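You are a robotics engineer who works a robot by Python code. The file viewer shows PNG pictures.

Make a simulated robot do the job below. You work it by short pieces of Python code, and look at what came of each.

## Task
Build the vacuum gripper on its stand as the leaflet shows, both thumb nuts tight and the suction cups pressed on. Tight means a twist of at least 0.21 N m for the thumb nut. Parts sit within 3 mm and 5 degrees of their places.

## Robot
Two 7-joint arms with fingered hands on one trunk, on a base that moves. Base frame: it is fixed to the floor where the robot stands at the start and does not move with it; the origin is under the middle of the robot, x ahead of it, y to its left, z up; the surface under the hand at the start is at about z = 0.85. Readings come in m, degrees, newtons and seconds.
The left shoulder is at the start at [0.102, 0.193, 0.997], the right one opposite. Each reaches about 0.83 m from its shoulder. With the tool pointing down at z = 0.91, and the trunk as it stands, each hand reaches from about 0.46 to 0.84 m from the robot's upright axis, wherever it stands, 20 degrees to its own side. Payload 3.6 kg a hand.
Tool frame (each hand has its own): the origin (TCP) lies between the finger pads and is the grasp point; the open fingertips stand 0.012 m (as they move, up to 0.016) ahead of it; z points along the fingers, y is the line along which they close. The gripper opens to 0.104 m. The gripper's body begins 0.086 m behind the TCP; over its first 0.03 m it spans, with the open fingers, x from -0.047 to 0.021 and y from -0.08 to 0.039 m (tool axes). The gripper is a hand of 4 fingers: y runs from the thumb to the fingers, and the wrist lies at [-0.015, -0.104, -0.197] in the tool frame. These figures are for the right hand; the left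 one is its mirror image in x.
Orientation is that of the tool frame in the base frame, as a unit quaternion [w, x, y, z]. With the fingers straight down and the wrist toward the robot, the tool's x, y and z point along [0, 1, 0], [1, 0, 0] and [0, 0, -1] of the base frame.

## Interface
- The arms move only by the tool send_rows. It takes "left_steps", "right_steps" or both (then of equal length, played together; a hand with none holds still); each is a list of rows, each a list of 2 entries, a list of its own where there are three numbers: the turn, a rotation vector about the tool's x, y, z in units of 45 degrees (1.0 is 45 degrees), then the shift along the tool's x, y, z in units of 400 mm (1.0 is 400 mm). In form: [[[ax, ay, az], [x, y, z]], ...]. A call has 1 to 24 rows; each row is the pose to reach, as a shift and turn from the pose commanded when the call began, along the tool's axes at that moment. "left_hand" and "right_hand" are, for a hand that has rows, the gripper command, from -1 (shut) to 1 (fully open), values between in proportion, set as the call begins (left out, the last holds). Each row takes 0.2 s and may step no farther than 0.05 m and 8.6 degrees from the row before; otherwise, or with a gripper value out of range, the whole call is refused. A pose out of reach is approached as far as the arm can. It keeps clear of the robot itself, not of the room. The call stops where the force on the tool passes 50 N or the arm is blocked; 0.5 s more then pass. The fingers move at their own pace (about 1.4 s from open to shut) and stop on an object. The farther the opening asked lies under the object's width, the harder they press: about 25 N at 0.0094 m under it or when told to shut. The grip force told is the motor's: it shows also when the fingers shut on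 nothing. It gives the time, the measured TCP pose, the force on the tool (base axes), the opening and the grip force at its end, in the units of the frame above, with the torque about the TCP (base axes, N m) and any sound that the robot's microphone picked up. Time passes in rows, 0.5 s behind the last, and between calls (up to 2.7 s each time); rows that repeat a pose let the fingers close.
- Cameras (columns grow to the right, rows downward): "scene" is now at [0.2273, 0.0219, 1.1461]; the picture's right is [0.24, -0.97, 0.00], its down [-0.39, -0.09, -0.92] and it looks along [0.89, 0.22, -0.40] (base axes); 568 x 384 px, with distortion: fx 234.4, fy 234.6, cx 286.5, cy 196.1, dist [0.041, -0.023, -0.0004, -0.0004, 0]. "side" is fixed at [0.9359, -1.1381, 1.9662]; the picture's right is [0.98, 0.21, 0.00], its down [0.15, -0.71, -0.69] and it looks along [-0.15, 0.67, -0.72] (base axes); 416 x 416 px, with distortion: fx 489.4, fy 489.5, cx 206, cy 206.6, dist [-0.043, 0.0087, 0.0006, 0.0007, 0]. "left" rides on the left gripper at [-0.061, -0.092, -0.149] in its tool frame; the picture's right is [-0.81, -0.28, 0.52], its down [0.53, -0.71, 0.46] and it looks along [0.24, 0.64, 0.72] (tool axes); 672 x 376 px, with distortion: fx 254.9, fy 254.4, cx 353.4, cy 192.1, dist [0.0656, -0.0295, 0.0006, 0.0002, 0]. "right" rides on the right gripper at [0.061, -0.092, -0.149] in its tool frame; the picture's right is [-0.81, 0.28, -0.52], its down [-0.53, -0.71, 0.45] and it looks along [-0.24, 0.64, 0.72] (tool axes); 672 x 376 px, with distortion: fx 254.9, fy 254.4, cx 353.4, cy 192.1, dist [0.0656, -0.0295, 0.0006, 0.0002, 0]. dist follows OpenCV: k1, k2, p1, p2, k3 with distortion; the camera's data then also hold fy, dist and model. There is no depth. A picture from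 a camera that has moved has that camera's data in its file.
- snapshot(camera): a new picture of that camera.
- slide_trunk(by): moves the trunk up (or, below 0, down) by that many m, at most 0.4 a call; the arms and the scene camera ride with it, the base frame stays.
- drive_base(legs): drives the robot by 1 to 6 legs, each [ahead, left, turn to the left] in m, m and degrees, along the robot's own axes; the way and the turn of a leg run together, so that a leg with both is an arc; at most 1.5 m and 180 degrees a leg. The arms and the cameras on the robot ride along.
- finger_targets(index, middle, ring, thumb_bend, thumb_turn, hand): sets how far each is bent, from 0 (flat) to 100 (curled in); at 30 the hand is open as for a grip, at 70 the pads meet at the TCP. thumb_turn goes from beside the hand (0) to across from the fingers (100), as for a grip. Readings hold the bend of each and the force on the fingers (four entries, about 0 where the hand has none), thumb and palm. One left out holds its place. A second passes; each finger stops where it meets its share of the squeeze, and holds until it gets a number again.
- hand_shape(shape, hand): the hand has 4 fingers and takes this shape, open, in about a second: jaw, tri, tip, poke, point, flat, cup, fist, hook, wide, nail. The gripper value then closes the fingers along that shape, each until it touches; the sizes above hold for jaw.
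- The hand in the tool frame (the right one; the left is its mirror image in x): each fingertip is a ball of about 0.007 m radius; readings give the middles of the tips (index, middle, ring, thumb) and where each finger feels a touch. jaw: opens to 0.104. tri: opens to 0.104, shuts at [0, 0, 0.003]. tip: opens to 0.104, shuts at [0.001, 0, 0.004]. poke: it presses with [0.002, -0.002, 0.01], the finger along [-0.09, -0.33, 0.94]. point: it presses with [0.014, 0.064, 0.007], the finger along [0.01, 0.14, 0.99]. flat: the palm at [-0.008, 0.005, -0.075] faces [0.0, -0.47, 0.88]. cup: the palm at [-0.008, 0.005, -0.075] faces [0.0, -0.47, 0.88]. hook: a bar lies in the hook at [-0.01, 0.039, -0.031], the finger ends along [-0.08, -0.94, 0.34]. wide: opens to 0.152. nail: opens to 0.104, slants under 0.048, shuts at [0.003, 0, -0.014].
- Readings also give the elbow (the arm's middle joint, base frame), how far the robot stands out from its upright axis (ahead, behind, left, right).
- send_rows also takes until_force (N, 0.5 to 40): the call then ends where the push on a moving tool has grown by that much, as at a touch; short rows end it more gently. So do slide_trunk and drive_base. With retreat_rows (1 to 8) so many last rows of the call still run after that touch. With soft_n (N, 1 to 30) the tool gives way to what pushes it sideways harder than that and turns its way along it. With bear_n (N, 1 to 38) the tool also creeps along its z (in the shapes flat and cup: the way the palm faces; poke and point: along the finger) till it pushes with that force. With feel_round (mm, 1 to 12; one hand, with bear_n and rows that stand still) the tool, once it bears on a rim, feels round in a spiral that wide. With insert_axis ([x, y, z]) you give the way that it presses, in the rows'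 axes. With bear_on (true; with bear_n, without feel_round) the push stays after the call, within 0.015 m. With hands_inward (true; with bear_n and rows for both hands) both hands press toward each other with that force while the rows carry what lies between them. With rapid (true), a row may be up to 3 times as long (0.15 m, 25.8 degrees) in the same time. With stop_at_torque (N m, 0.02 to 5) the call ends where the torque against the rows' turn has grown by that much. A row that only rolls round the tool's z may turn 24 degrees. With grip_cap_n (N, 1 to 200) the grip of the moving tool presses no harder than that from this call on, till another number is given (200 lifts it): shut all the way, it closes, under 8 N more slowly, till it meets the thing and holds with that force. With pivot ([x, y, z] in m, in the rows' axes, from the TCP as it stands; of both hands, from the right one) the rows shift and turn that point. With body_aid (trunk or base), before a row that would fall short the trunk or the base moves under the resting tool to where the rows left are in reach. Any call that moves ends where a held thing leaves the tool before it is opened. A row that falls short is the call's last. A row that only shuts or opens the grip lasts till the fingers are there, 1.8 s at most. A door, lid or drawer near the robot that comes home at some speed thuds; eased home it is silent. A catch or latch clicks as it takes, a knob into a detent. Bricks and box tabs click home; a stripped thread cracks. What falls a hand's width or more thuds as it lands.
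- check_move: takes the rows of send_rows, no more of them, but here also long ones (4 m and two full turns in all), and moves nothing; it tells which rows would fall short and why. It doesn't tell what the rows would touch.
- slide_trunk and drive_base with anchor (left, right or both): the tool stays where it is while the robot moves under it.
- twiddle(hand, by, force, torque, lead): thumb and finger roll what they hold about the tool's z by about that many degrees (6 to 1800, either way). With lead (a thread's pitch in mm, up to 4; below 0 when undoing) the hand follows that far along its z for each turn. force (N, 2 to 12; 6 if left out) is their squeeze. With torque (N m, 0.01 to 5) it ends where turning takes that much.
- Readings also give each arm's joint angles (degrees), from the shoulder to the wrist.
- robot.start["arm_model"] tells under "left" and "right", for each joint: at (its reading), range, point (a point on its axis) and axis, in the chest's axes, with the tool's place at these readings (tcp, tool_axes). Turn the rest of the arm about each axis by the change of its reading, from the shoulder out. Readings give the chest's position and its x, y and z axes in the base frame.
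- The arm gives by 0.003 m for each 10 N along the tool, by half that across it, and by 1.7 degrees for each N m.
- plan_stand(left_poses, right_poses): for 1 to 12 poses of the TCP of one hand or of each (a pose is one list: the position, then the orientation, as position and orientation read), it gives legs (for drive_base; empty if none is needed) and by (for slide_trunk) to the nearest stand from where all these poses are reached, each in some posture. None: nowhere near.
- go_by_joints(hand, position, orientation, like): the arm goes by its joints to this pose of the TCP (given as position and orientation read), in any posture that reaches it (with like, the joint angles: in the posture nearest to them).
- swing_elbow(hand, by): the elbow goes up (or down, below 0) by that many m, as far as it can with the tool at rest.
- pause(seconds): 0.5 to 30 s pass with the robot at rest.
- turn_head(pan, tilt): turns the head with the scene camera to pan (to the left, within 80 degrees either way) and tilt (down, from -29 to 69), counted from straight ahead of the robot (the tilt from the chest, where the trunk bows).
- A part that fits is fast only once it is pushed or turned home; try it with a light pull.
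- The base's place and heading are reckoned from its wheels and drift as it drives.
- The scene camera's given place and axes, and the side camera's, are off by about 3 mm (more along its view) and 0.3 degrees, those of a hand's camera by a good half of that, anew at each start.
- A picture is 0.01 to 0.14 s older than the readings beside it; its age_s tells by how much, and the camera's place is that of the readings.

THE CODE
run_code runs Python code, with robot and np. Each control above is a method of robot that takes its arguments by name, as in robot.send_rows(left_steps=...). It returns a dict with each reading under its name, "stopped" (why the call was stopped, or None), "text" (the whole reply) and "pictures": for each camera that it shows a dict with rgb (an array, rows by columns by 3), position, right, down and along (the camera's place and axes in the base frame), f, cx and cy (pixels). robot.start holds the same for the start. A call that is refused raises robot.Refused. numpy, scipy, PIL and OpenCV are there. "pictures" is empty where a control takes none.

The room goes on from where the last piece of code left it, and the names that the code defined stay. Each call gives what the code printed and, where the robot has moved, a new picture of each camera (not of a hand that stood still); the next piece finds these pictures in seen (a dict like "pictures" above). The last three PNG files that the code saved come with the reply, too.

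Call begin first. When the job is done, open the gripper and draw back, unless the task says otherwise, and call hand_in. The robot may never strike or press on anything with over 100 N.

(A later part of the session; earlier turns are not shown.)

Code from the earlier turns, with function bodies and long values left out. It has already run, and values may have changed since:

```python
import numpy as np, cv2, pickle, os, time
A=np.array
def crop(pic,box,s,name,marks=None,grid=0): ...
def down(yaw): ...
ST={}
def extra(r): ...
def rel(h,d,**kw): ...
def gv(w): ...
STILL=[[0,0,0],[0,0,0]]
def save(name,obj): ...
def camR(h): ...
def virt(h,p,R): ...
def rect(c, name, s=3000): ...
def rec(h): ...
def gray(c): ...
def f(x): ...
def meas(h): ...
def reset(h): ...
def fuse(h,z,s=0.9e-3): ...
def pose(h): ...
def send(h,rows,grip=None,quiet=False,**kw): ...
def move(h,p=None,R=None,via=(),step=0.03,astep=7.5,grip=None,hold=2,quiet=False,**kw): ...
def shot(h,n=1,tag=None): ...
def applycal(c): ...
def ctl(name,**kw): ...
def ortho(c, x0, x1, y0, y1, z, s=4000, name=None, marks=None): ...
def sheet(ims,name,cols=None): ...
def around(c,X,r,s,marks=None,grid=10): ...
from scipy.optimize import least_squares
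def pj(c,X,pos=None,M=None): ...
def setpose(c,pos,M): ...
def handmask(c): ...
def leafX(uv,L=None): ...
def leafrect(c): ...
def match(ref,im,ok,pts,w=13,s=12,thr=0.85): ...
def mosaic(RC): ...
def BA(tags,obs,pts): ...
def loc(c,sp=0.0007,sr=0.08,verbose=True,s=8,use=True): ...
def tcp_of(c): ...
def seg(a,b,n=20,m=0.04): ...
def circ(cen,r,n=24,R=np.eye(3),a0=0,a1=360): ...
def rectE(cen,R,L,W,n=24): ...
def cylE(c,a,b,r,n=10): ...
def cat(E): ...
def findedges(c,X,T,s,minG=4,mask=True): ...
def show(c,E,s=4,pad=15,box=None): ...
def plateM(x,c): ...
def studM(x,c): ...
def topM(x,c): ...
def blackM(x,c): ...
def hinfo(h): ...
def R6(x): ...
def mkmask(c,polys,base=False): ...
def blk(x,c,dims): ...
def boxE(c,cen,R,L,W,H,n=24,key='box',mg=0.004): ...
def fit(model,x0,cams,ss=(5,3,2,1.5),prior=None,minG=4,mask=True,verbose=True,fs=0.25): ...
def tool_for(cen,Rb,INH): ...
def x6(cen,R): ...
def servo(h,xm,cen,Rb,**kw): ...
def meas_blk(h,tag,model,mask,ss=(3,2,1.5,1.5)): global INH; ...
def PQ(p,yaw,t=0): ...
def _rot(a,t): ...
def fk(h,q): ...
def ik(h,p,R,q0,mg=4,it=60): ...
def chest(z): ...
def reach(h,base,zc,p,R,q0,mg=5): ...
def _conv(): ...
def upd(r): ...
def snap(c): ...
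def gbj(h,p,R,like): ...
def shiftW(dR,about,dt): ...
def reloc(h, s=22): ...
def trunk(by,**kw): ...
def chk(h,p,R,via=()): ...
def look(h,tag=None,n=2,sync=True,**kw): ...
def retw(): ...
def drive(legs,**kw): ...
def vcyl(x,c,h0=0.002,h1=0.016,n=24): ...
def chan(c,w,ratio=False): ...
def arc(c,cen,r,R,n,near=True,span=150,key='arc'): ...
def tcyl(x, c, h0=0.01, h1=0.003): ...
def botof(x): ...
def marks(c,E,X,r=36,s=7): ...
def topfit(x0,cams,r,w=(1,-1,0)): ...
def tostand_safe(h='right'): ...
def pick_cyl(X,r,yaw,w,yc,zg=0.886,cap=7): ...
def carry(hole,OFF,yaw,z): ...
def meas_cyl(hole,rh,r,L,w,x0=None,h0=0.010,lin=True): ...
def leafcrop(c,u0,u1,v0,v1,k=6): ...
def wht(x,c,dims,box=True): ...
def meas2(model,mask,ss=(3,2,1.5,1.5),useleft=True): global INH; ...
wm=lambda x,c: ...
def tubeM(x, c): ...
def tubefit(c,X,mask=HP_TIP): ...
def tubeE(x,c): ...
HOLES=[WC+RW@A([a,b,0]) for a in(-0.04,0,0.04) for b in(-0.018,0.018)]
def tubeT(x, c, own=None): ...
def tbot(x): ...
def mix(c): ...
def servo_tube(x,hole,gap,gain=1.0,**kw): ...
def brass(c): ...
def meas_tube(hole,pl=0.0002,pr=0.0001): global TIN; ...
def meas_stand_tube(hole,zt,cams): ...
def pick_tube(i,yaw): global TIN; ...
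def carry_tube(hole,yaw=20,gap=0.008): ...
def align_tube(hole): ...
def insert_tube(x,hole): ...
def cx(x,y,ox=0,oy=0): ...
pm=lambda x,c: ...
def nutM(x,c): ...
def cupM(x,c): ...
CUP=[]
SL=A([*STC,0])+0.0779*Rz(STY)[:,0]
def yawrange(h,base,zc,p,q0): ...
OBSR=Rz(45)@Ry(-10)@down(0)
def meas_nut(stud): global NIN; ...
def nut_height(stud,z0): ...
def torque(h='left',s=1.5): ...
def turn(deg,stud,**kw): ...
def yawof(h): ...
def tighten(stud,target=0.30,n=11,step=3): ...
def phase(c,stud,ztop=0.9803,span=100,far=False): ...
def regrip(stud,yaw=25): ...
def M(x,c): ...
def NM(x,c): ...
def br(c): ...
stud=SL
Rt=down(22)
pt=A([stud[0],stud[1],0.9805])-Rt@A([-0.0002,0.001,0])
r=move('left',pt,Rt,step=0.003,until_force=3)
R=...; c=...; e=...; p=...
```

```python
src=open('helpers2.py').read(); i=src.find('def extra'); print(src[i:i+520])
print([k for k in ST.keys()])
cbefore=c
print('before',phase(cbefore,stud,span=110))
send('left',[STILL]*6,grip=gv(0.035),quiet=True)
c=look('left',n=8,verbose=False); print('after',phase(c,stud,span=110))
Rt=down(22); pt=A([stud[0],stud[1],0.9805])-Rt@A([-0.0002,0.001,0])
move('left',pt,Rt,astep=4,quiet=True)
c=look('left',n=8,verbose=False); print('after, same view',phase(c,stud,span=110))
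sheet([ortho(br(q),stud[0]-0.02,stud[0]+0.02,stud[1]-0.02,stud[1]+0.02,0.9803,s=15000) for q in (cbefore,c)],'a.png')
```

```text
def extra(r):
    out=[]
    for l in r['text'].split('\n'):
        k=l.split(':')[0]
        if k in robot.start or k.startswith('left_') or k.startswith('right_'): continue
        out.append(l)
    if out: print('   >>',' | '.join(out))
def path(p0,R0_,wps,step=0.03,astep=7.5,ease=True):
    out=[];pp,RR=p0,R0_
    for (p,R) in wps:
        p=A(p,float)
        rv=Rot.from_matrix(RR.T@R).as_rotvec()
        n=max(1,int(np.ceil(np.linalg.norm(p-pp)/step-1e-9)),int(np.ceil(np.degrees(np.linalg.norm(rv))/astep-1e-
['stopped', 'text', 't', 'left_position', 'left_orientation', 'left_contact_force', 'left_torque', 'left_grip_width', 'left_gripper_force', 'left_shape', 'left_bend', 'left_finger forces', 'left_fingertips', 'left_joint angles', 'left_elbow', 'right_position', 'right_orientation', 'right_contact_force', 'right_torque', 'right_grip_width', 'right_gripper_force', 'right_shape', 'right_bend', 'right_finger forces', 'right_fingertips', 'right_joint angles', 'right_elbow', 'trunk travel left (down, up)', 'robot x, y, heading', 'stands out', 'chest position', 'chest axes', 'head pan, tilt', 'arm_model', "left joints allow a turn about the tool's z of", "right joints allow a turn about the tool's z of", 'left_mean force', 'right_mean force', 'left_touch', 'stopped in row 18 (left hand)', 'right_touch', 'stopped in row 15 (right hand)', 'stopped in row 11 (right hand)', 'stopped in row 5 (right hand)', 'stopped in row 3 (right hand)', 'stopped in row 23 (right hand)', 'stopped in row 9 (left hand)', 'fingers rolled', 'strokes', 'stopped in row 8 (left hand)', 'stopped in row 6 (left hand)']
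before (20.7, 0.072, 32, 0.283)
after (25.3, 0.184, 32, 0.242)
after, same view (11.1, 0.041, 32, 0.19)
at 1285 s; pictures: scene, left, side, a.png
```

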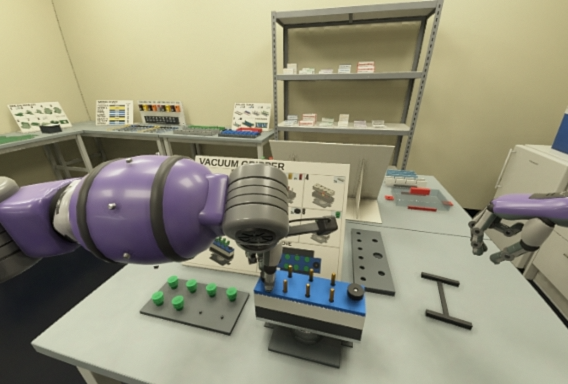

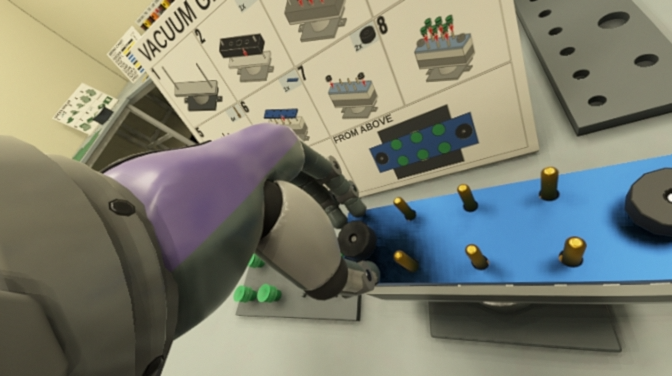

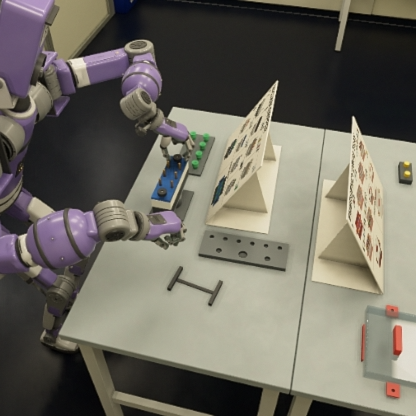

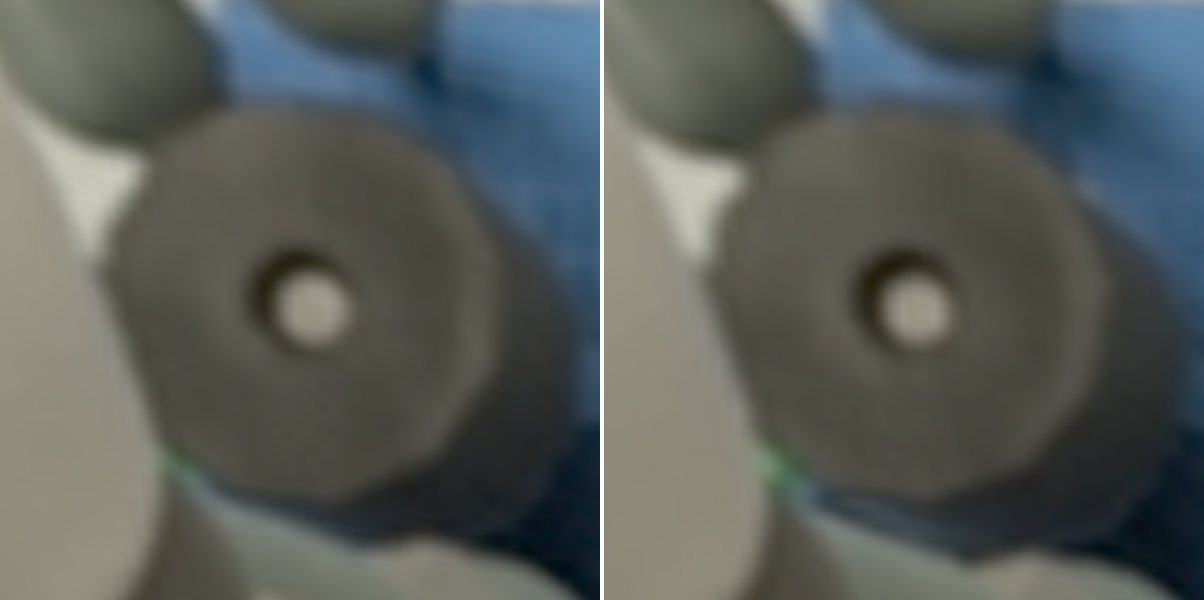

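```python
for k in range(3):
    c=look('left',n=4,verbose=False); p,R=tcp_of(c); e=pt-p; print(e)
    if np.linalg.norm(e)<0.0007: break
    rel('left',0.6*e,quiet=True)
send('left',[STILL]*14,grip=-1,grip_cap_n=35,quiet=True); print('gripped',torque(s=0.5),ST['left_gripper_force'])
T=tighten(stud,0.29,n=10,step=2)
print([k for k in ST if 'sound' in k.lower() or 'hear' in k.lower()])
```

```text
[ 0.0002  0.0003 -0.0001]
gripped [ 0.0167 -0.015   0.0883  0.7333 -0.7667  0.3   ] 25.0
yaw 20.2 Tz 0.118 F [-0.6 -0.1  0.5] gf 25.1 w 0.0149 [13.3, 10.5, 0.1, 0.0, 23.5, 0.1]
yaw 18.1 Tz 0.135 F [-0.7  2.3  0.4] gf 25.0 w 0.0151 [13.9, 10.3, 0.0, 0.0, 25.5, 0.0]
yaw 16.3 Tz 0.098 F [-0.3  3.5 -0. ] gf 25.1 w 0.0158 [15.5, 13.5, 0.0, 0.0, 23.6, 0.1]
yaw 14.2 Tz 0.100 F [-0.3  2.9  0.3] gf 24.8 w 0.0158 [16.2, 12.3, 0.0, 0.0, 23.4, 0.0]
yaw 12.4 Tz 0.170 F [-1.5  4.9  0.4] gf 24.8 w 0.0154 [14.2, 10.7, 0.0, 0.0, 22.5, 0.0]
yaw 10.4 Tz 0.160 F [-1.1  2.7 -0.2] gf 24.7 w 0.0156 [14.8, 12.9, 0.0, 0.0, 22.4, 0.1]
yaw 8.3 Tz 0.207 F [-1.6  2.9  0. ] gf 25.0 w 0.0156 [14.6, 12.1, 0.0, 0.0, 21.7, 0.0]
yaw 6.0 Tz 0.180 F [-1.3  2.2  0.1] gf 25.4 w 0.0157 [16.6, 14.0, 0.0, 0.1, 22.6, 0.1]
yaw 4.1 Tz 0.133 F [-0.6  2.9  0.4] gf 24.8 w 0.0143 [13.9, 14.4, 0.0, 0.1, 23.5, 0.1]
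yaw 2.3 Tz 0.142 F [0.6 6.4 1.4] gf 25.0 w 0.014 [14.3, 14.3, 0.0, 0.1, 23.3, 0.0]
[]
at 1335 s; pictures: scene, left, side
```

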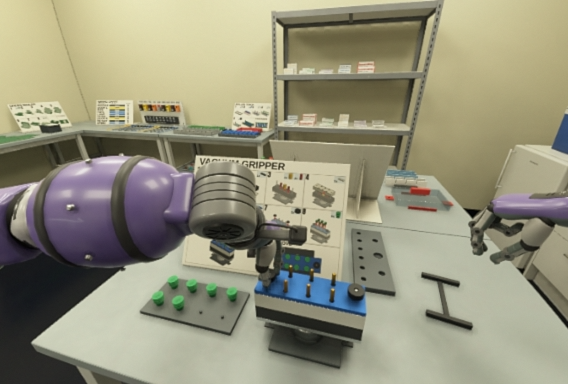

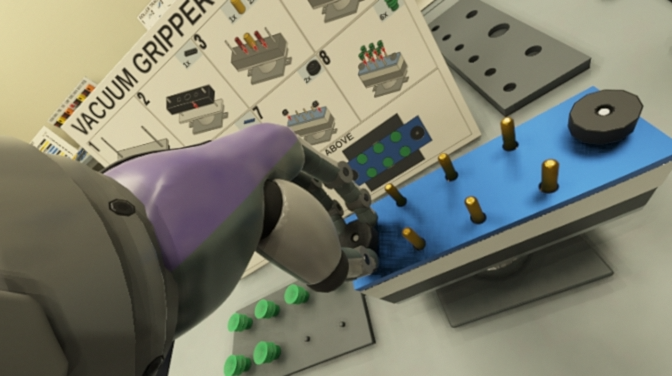

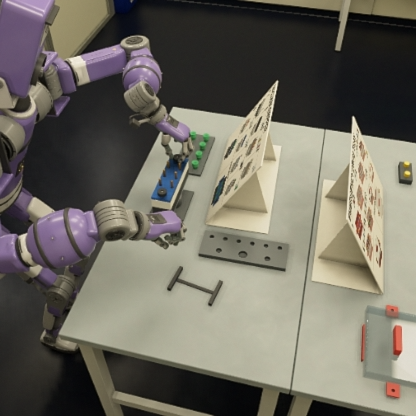

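```python
cb2=c; hinfo('left'); print(ST.get('left_touch'))
cg=look('left',n=6,verbose=False); print('stud in tool',tcp_of(cg)[1].T@(A([stud[0],stud[1],0.9803])-tcp_of(cg)[0]))
send('left',[STILL]*6,grip=gv(0.035),quiet=True)
move('left',pt,Rt,astep=4,quiet=True)
c=look('left',n=8,verbose=False)
sheet([ortho(br(q),stud[0]-0.02,stud[0]+0.02,stud[1]-0.02,stud[1]+0.02,0.9803,s=15000) for q in (cbefore,cb2,c)]+[around(br(cg),A([*stud[:2],0.98]),50,6)],'a.png',3)
```

```text
tips [[-0.0157, 0.0105, 0.0026], [0.0095, 0.014, 0.003], [0.0246, -0.0042, -0.0654], [-0.0029, -0.0172, 0.0031]] ff [14.3, 14.3, 0.0, 0.1, 23.3, 0.0] bend [66.0, 66.0, 100.0, 62.0, 100.0]
[[-0.0121, 0.009, 0.0032], [0.0063, 0.0108, 0.0032], None, [-0.0031, -0.0127, 0.0031]]
stud in tool [-0.0017  0.0008  0.0002]
at 1339 s; pictures: scene, left, side, a.png
```

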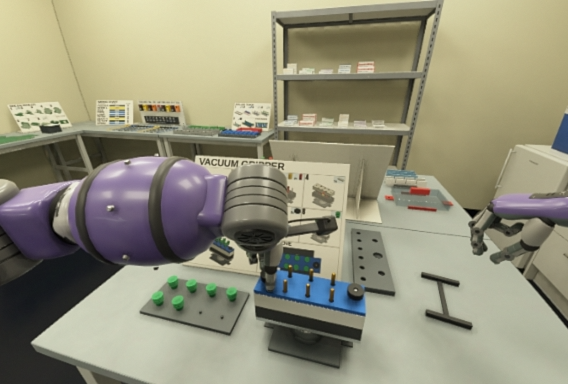

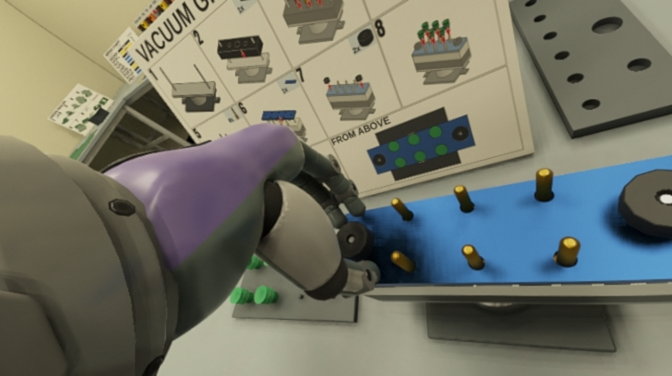

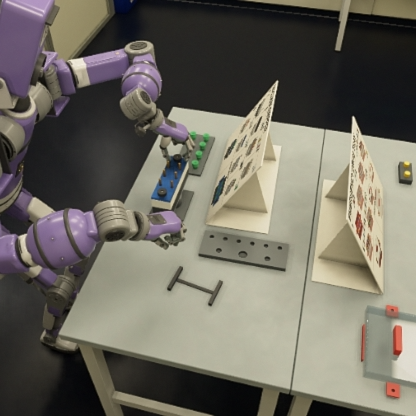

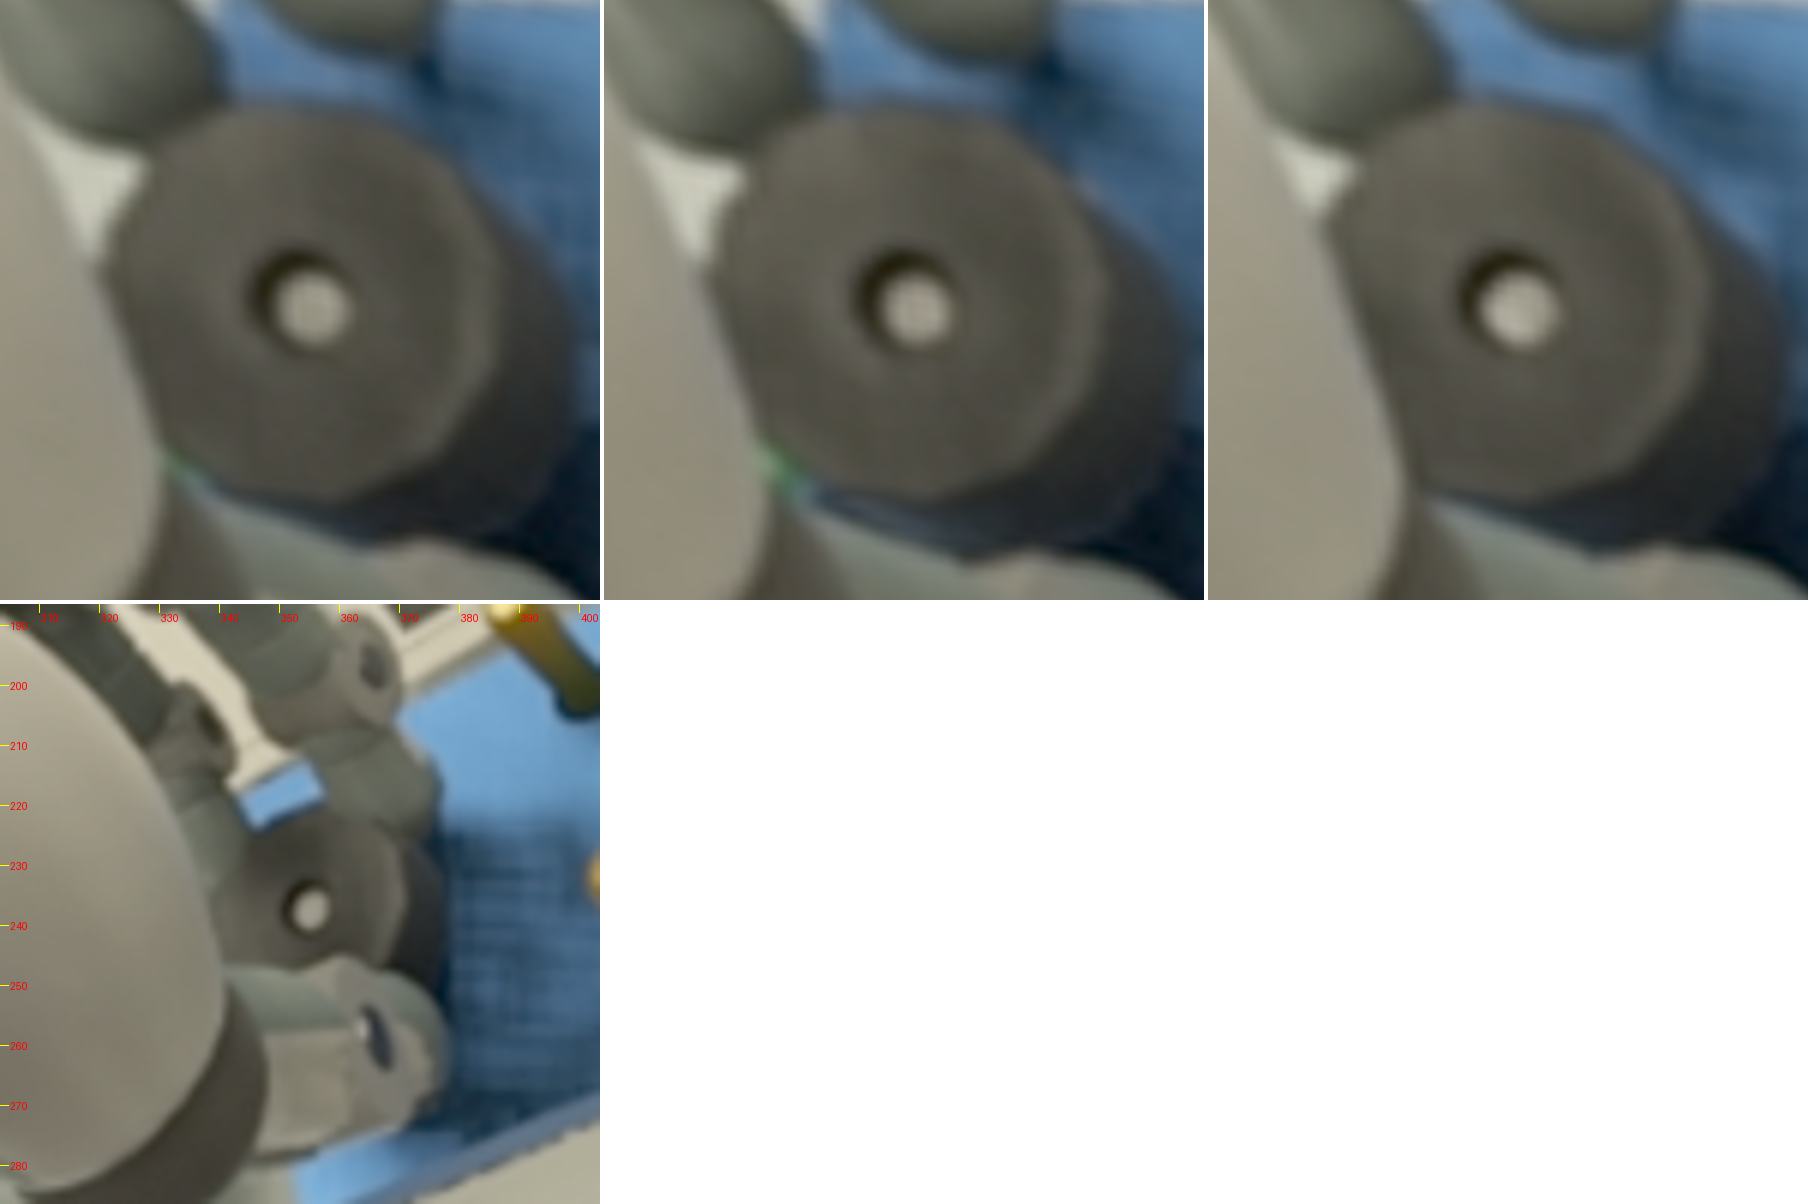

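```python
send('left',[STILL]*3,grip=gv(0.036),grip_cap_n=200,quiet=True)
rel('left',[0,0,0.05],step=0.008,quiet=True)
move('right',A([0.70,-0.32,1.05]),OBSR,quiet=True)
cl=look('left',n=6); cr=look('right',n=6); mkmask(cl,[],True); mkmask(cr,[],True)
TT={}; ims=[]
for k in range(6):
    x,im=meas_stand_tube(HOLES[k],0.989,[cl,cr]); TT[k]=x[:3]; print(k,(1000*(x[:3]-HOLES[k])).round(2)); ims+=im
sheet([i.resize((310,310)) for i in ims],'a.png',6)
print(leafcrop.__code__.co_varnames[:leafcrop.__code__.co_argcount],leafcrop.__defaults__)
```

```text
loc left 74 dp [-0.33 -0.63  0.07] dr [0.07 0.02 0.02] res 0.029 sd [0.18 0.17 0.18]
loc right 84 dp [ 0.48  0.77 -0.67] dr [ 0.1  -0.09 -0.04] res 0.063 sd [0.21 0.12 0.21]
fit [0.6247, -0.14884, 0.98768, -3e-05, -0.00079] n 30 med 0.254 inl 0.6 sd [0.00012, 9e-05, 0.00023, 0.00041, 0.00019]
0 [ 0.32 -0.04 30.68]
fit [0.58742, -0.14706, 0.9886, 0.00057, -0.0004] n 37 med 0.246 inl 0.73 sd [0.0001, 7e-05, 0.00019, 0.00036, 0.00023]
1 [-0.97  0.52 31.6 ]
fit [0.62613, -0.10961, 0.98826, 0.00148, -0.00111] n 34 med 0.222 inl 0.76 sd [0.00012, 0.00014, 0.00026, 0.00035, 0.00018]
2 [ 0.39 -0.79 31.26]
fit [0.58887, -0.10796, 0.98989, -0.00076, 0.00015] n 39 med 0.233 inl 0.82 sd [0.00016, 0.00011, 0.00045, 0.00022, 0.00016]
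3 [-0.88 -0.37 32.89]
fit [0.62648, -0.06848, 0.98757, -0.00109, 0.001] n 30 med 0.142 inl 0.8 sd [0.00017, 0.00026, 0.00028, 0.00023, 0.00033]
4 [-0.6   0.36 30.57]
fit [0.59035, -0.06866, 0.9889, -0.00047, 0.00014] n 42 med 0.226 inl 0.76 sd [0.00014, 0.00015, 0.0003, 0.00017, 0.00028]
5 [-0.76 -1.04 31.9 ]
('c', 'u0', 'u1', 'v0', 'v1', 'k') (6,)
at 1343 s; pictures: scene, right, left, side, a.png
```

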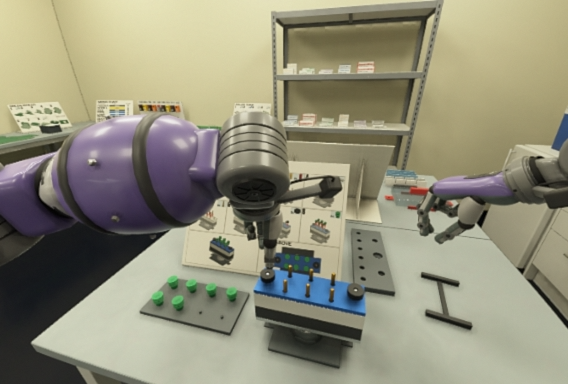

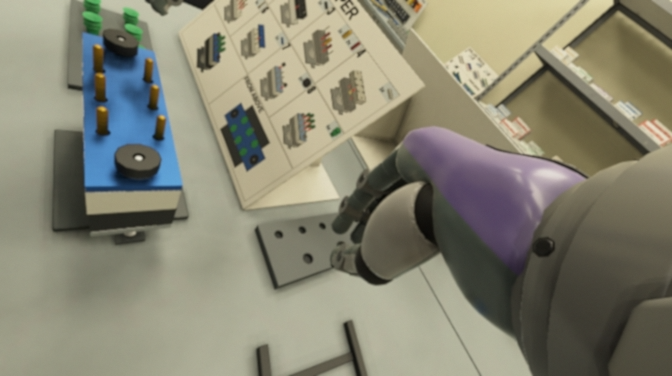

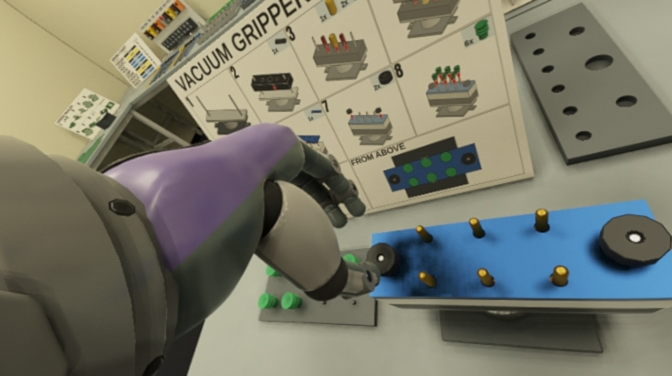

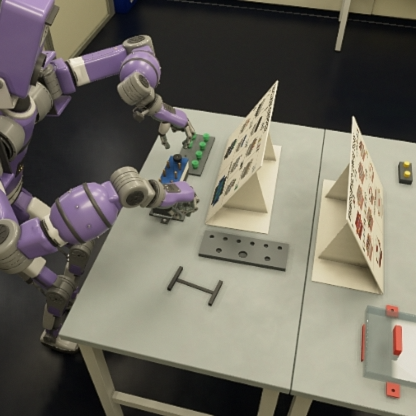

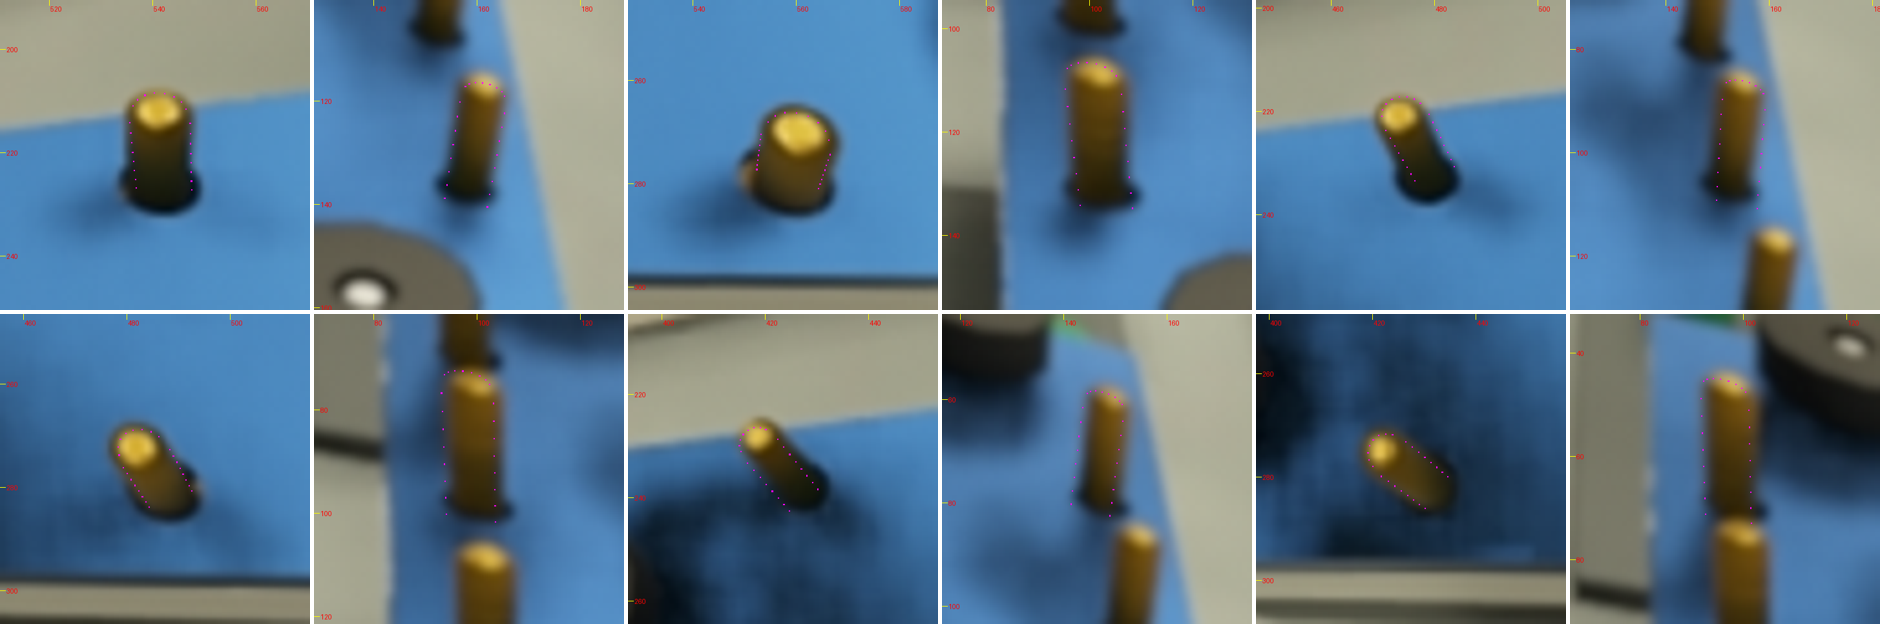

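```python
def spot(c,X,r=5):
    u,v=pj(c,X)[0]; f=c['rgb'].astype(float); g=f[...,0]+f[...,1]-1.3*f[...,2]
    for it in range(3):
        u0,v0=int(round(u)),int(round(v)); W=g[v0-r:v0+r+1,u0-r:u0+r+1]; yy,xx=np.mgrid[v0-r:v0+r+1,u0-r:u0+r+1]
        w=np.clip(W-0.68*W.max(),0,None); w=np.minimum(w,0.2*W.max()); u,v=(w*xx).sum()/w.sum(),(w*yy).sum()/w.sum()
    return A([u,v])
def tip2(X,cams,zs=None):
    uv=[spot(c,X) for c in cams]
    def f(x):
        r=np.concatenate([pj(c,x)[0]-q for c,q in zip(cams,uv)])
        return r if zs is None else np.r_[r,0.3*(x[2]-zs[0])/zs[1]]
    s=least_squares(f,X,x_scale=0.001); return s.x,s.fun
for k in range(6):
    x,res=tip2(A([*HOLES[k][:2],0.989]),[cl,cr]); TT[k]=x; print(k,x.round(5),(1000*(x-HOLES[k])).round(2),res.round(2))
u,v=pj(cl,leafX(A([[470,95.]])))[0]; print(u,v)
sheet([crop(cl,(420,10,500,125),8,None),crop(cl,(380,135,490,205),8,None)],'a.png')
```

```text
0 [ 0.6246 -0.1487  0.9888] [ 0.18  0.15 31.79] [-0.03 -0.11 -0.12  0.06]
1 [ 0.588  -0.1474  0.9889] [-0.4   0.2  31.95] [-0.06 -0.33 -0.36  0.14]
2 [ 0.6259 -0.109   0.9887] [ 0.17 -0.22 31.68] [-0.   -0.01 -0.01  0.  ]
3 [ 0.5897 -0.1073  0.9889] [-0.    0.29 31.86] [-0.06 -0.29 -0.31  0.12]
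4 [ 0.6277 -0.0688  0.9874] [ 0.57  0.05 30.37] [ 0.04  0.12  0.13 -0.07]
5 [ 0.5911 -0.0678  0.9887] [-0.04 -0.2  31.69] [-0.05 -0.23 -0.24  0.1 ]
463.26522194539325 -22.853058410478752
at 1343 s; pictures: a.png
```

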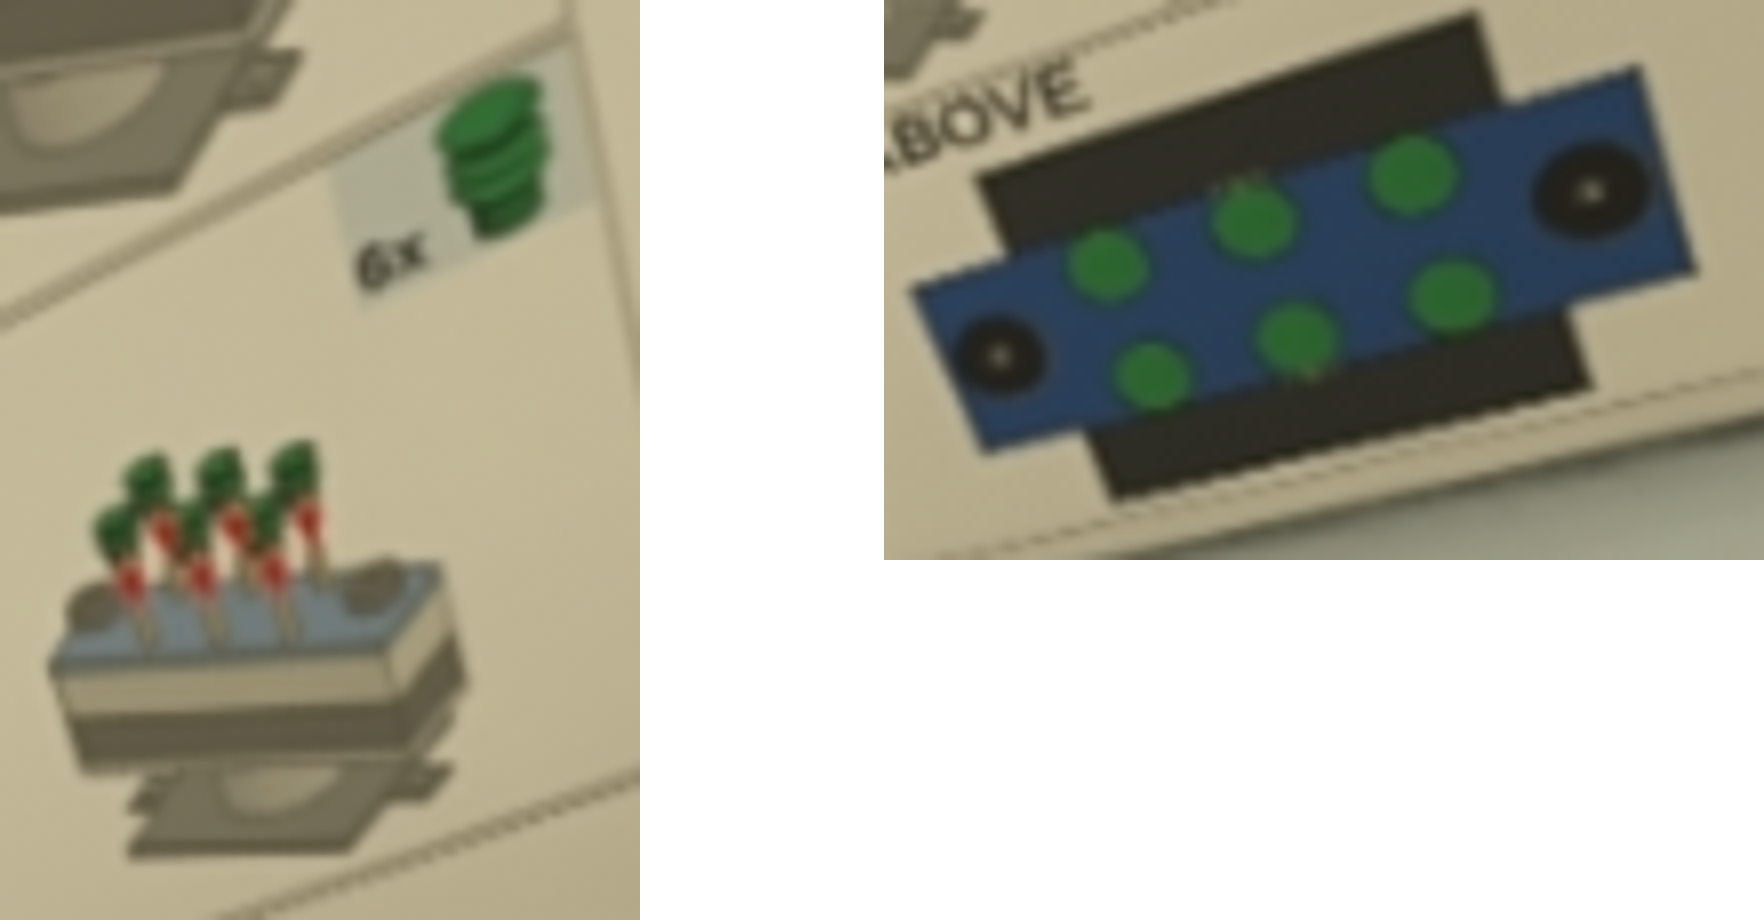

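```python
def green(c): return chan(c,[-1,1,0])
def meas_cup_tray(k,c):
    mkmask(c,[],True)
    x=fit(cupM,[*CUP[k][:2],0.8827,0.0109],[green(c)],ss=(3,2,1.5,1.5),prior=[.003,.003,.0001,.0002],minG=1.5)
    return x,marks(c,cupM(x,c),x[:3]-[0,0,0.008],40,8)
k=3; Rt=down(-10); p,R=pose('left')
move('left',A([CUP[k][0]-0.005,CUP[k][1]+0.025,0.915]),Rt,via=[(A([CUP[k][0]-0.005,CUP[k][1]+0.025,p[2]]),Rt)],grip=gv(0.032))
c=look('left',n=8); x,im=meas_cup_tray(k,c); print(CUP[k])
sheet([im,around(br(c),x[:3]-[0,0,0.008],30,12)],'a.png'); hinfo('left')
```

```text
l t=1345.5 p=[0.6384 0.0907 0.9146] yaw=-9.8 tilt=0.2 F=[1.1, 0.0, -0.2] T=[-0.06, 0.0, -0.01] w=0.0314 gf=0.0
   >> left joints allow a turn about the tool's z of: [190.0, -140.0]
loc left 42 dp [ 0.65  0.67 -0.43] dr [ 0.05 -0.01  0.01] res 0.034 sd [0.09 0.19 0.2 ]
fit [0.64241, 0.06527, 0.8827, 0.01094] n 32 med 0.073 inl 0.91 sd [0.0001, 7e-05, 8e-05, 5e-05]
[0.6428 0.0651 0.8827 0.0108]
  tips [[-0.0077, 0.0228, 0.0044], [0.009, 0.0232, 0.0034], [0.0246, -0.0078, -0.0549], [0.0012, -0.0246, 0.003]] ff [0.0, 0.0, 0.0, 0.1, 0.1, 0.0] bend [57.0, 57.0, 95.0, 57.0, 100.0]
at 1346 s; pictures: scene, left, side, a.png
```

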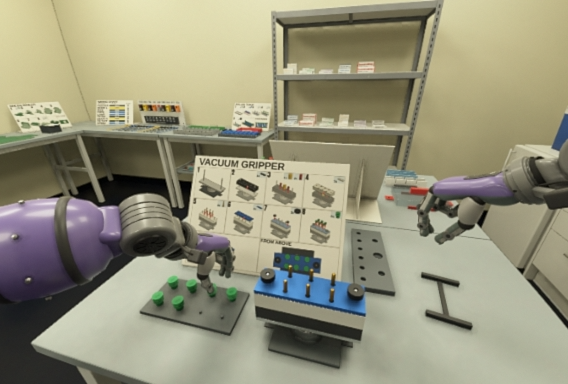

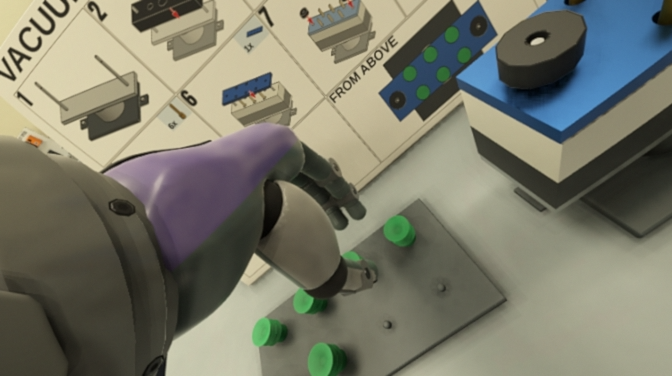

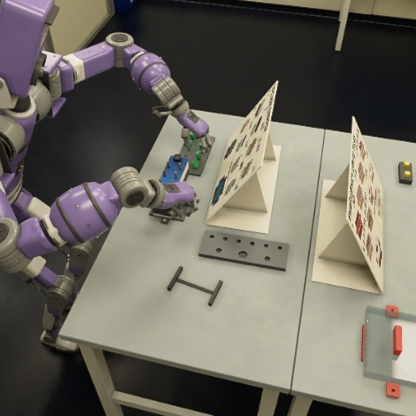

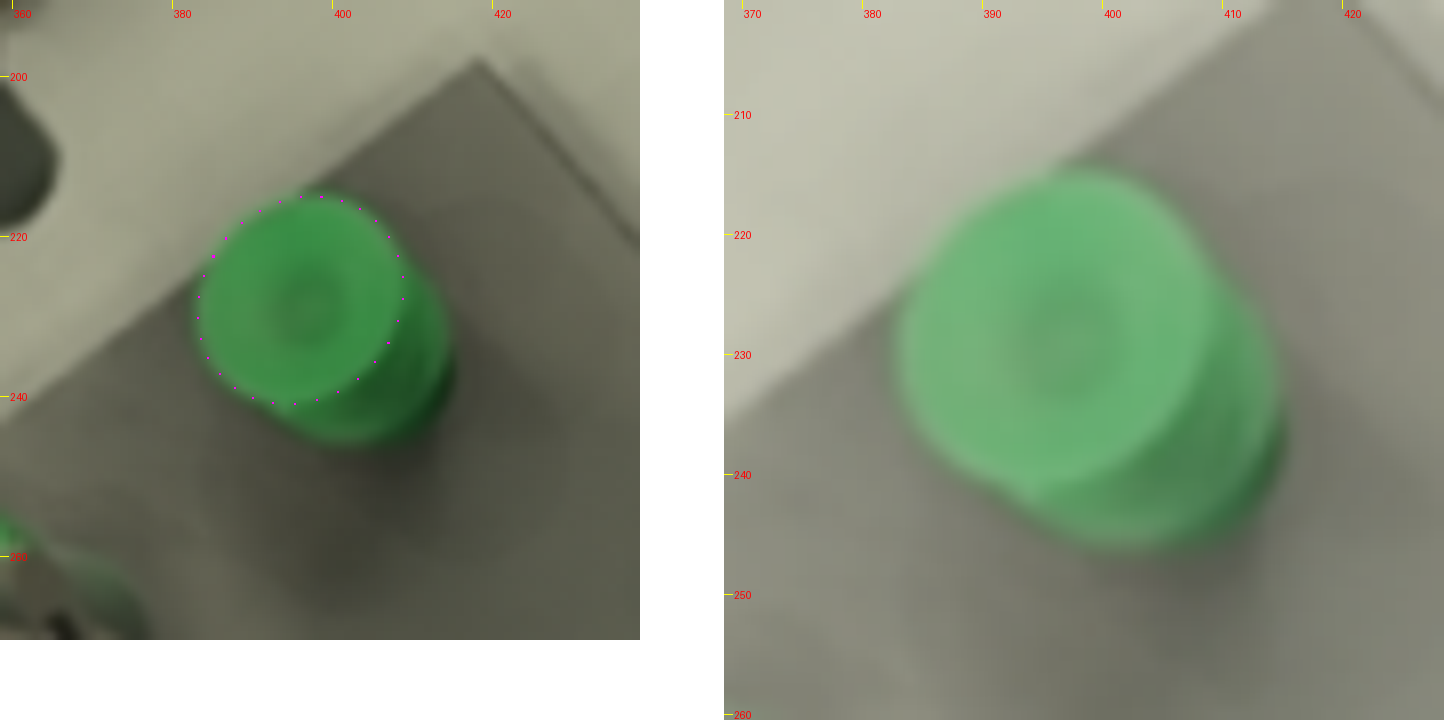

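```python
C=x[:3].copy()
def goto(pt,Rt,tol=0.0006,n=3,h='left'):
    for i in range(n):
        c=look(h,n=4,verbose=False); p,R=tcp_of(c); e=pt-p
        if np.linalg.norm(e)<tol: break
        rel(h,(0.6 if np.linalg.norm(e)<0.0015 else 0.85)*e,quiet=True)
    else:
        c=look(h,n=4,verbose=False); p,R=tcp_of(c); e=pt-p
    print('  goto err mm',(1000*e).round(2)); return c
pt=A([C[0],C[1],0.879])-Rt@A([0.0003,0.0,0])
move('left',pt+[0,0,0.021],Rt,step=0.012,quiet=True)
goto(pt+[0,0,0.021],Rt)
r=move('left',pt,Rt,step=0.003,until_force=2.5)
c=goto(pt,Rt,tol=0.0008); ims=[around(br(c),C-[0,0,0.006],40,9)]
send('left',[STILL]*12,grip=-1,grip_cap_n=6); hinfo('left'); print(ST.get('left_touch'))
c=look('left',n=6); mkmask(c,[]); ims.append(around(br(c),C-[0,0,0.006],40,9)); sheet(ims,'a.png')
```

```text
goto err mm [-0.56  0.55 -0.25]
l t=1350.9 p=[0.6424 0.065  0.879 ] yaw=-10.3 tilt=0.2 F=[-0.6, 0.3, -1.0] T=[-0.03, 0.01, 0.03] w=0.0314 gf=0.0
   >> left joints allow a turn about the tool's z of: [190.0, -140.0]
  goto err mm [ 0.3  -0.43 -0.09]
l t=1354.1 p=[0.6421 0.0654 0.8791] yaw=-10.3 tilt=0.2 F=[2.1, 0.0, 1.6] T=[-0.05, 0.03, 0.02] w=0.0132 gf=6.0
   >> left joints allow a turn about the tool's z of: [190.0, -140.0]
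  tips [[-0.0102, 0.011, 0.0051], [0.009, 0.0115, 0.0047], [0.0247, -0.0044, -0.0655], [0.0001, -0.0172, 0.0032]] ff [4.9, 1.8, 0.0, 0.0, 5.6, 0.1] bend [66.0, 66.0, 100.0, 63.0, 100.0]
[[-0.0068, 0.0067, 0.0054], [0.0053, 0.0077, 0.0046], None, [0.0001, -0.0107, 0.0025]]
loc left 33 dp [0.3  0.49 0.05] dr [-0.02 -0.04  0.05] res 0.033 sd [0.11 0.22 0.21]
at 1354 s; pictures: scene, left, side, a.png
```

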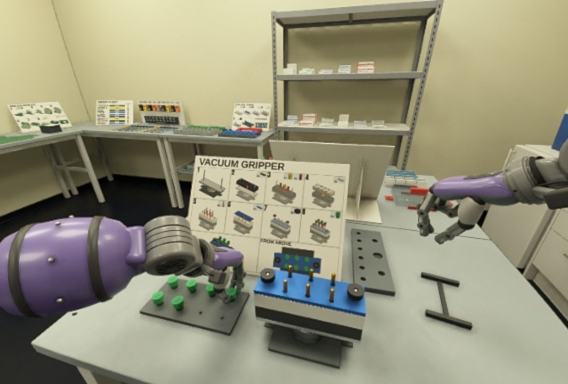

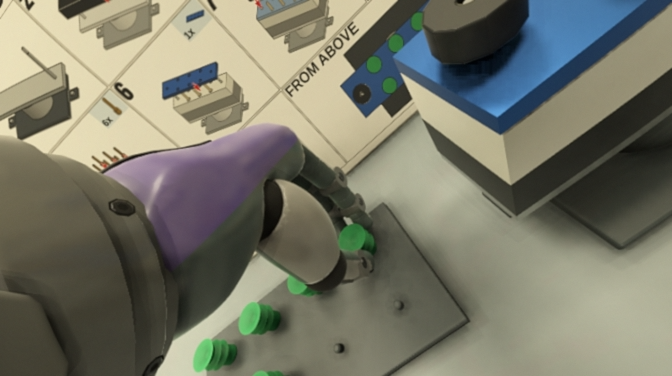

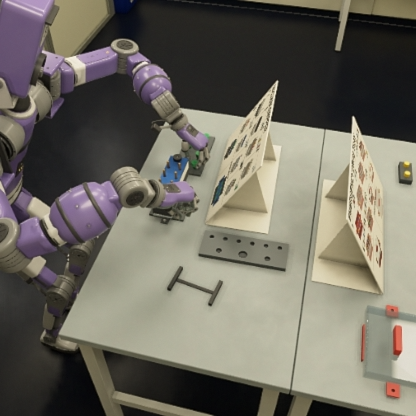

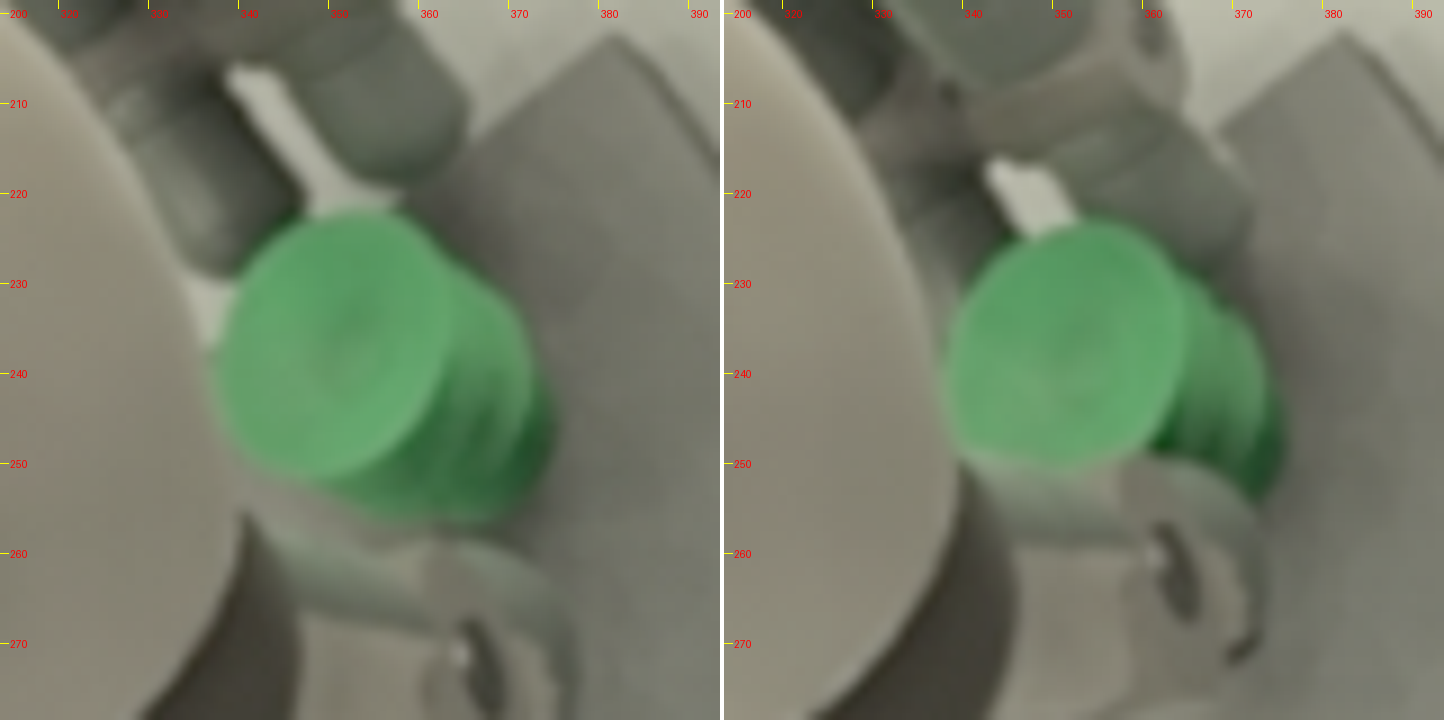

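```python
r=rel('left',[0,0,0.012],step=0.001,until_force=6); hinfo('left')
c=look('left',n=6); ims=[around(br(c),pose('left')[0]-[0,0,0.004],40,8)]
if not r['stopped']:
    p,R=pose('left')
    move('left',A([p[0],p[1],1.04]),R,step=0.02,quiet=True)
    hk=1; Rt=down(0); tt=TT[hk]
    move('left',A([tt[0],tt[1],1.04]),Rt,step=0.025); hinfo('left')
    cl=look('left',n=8); cr=look('right',n=8); p,R=tcp_of(cl)
    ims+= [around(br(q),p-[0,0,0.008],40,8) for q in (cl,cr)]
sheet(ims,'a.png')
```

```text
l t=1357.1 p=[0.6422 0.0659 0.891 ] yaw=-10.2 tilt=0.2 F=[-0.3, 1.0, -0.7] T=[0.01, -0.01, 0.03] w=0.0132 gf=5.8
   >> left joints allow a turn about the tool's z of: [190.0, -140.0]
  tips [[-0.0099, 0.0111, 0.0032], [0.009, 0.0115, 0.0047], [0.0247, -0.0044, -0.0655], [-0.0004, -0.0179, 0.0033]] ff [5.1, 1.2, 0.0, 0.0, 6.0, 0.0] bend [67.0, 66.0, 100.0, 62.0, 100.0]
loc left 35 dp [-0.39  0.17 -0.  ] dr [ 0.11 -0.02  0.03] res 0.034 sd [0.1  0.22 0.21]
l t=1361.6 p=[ 0.5882 -0.1474  1.0402] yaw=0.1 tilt=0.3 F=[-0.3, 0.1, 0.4] T=[0.01, 0.0, -0.01] w=0.0131 gf=5.9
   >> left joints allow a turn about the tool's z of: [220.0, -130.0]
  tips [[-0.0099, 0.0111, 0.0032], [0.009, 0.0115, 0.0047], [0.0247, -0.0044, -0.0655], [-0.0004, -0.0179, 0.0033]] ff [5.1, 1.3, 0.0, 0.0, 5.9, 0.1] bend [67.0, 66.0, 100.0, 62.0, 100.0]
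loc left 17 dp [-0.4  -0.51  0.36] dr [ 0.01 -0.01 -0.04] res 0.02 sd [0.29 0.34 0.42]
loc right 85 dp [-0.05  0.44 -0.08] dr [ 0.11 -0.09 -0.01] res 0.062 sd [0.2  0.11 0.2 ]
at 1362 s; pictures: scene, left, side, a.png
```

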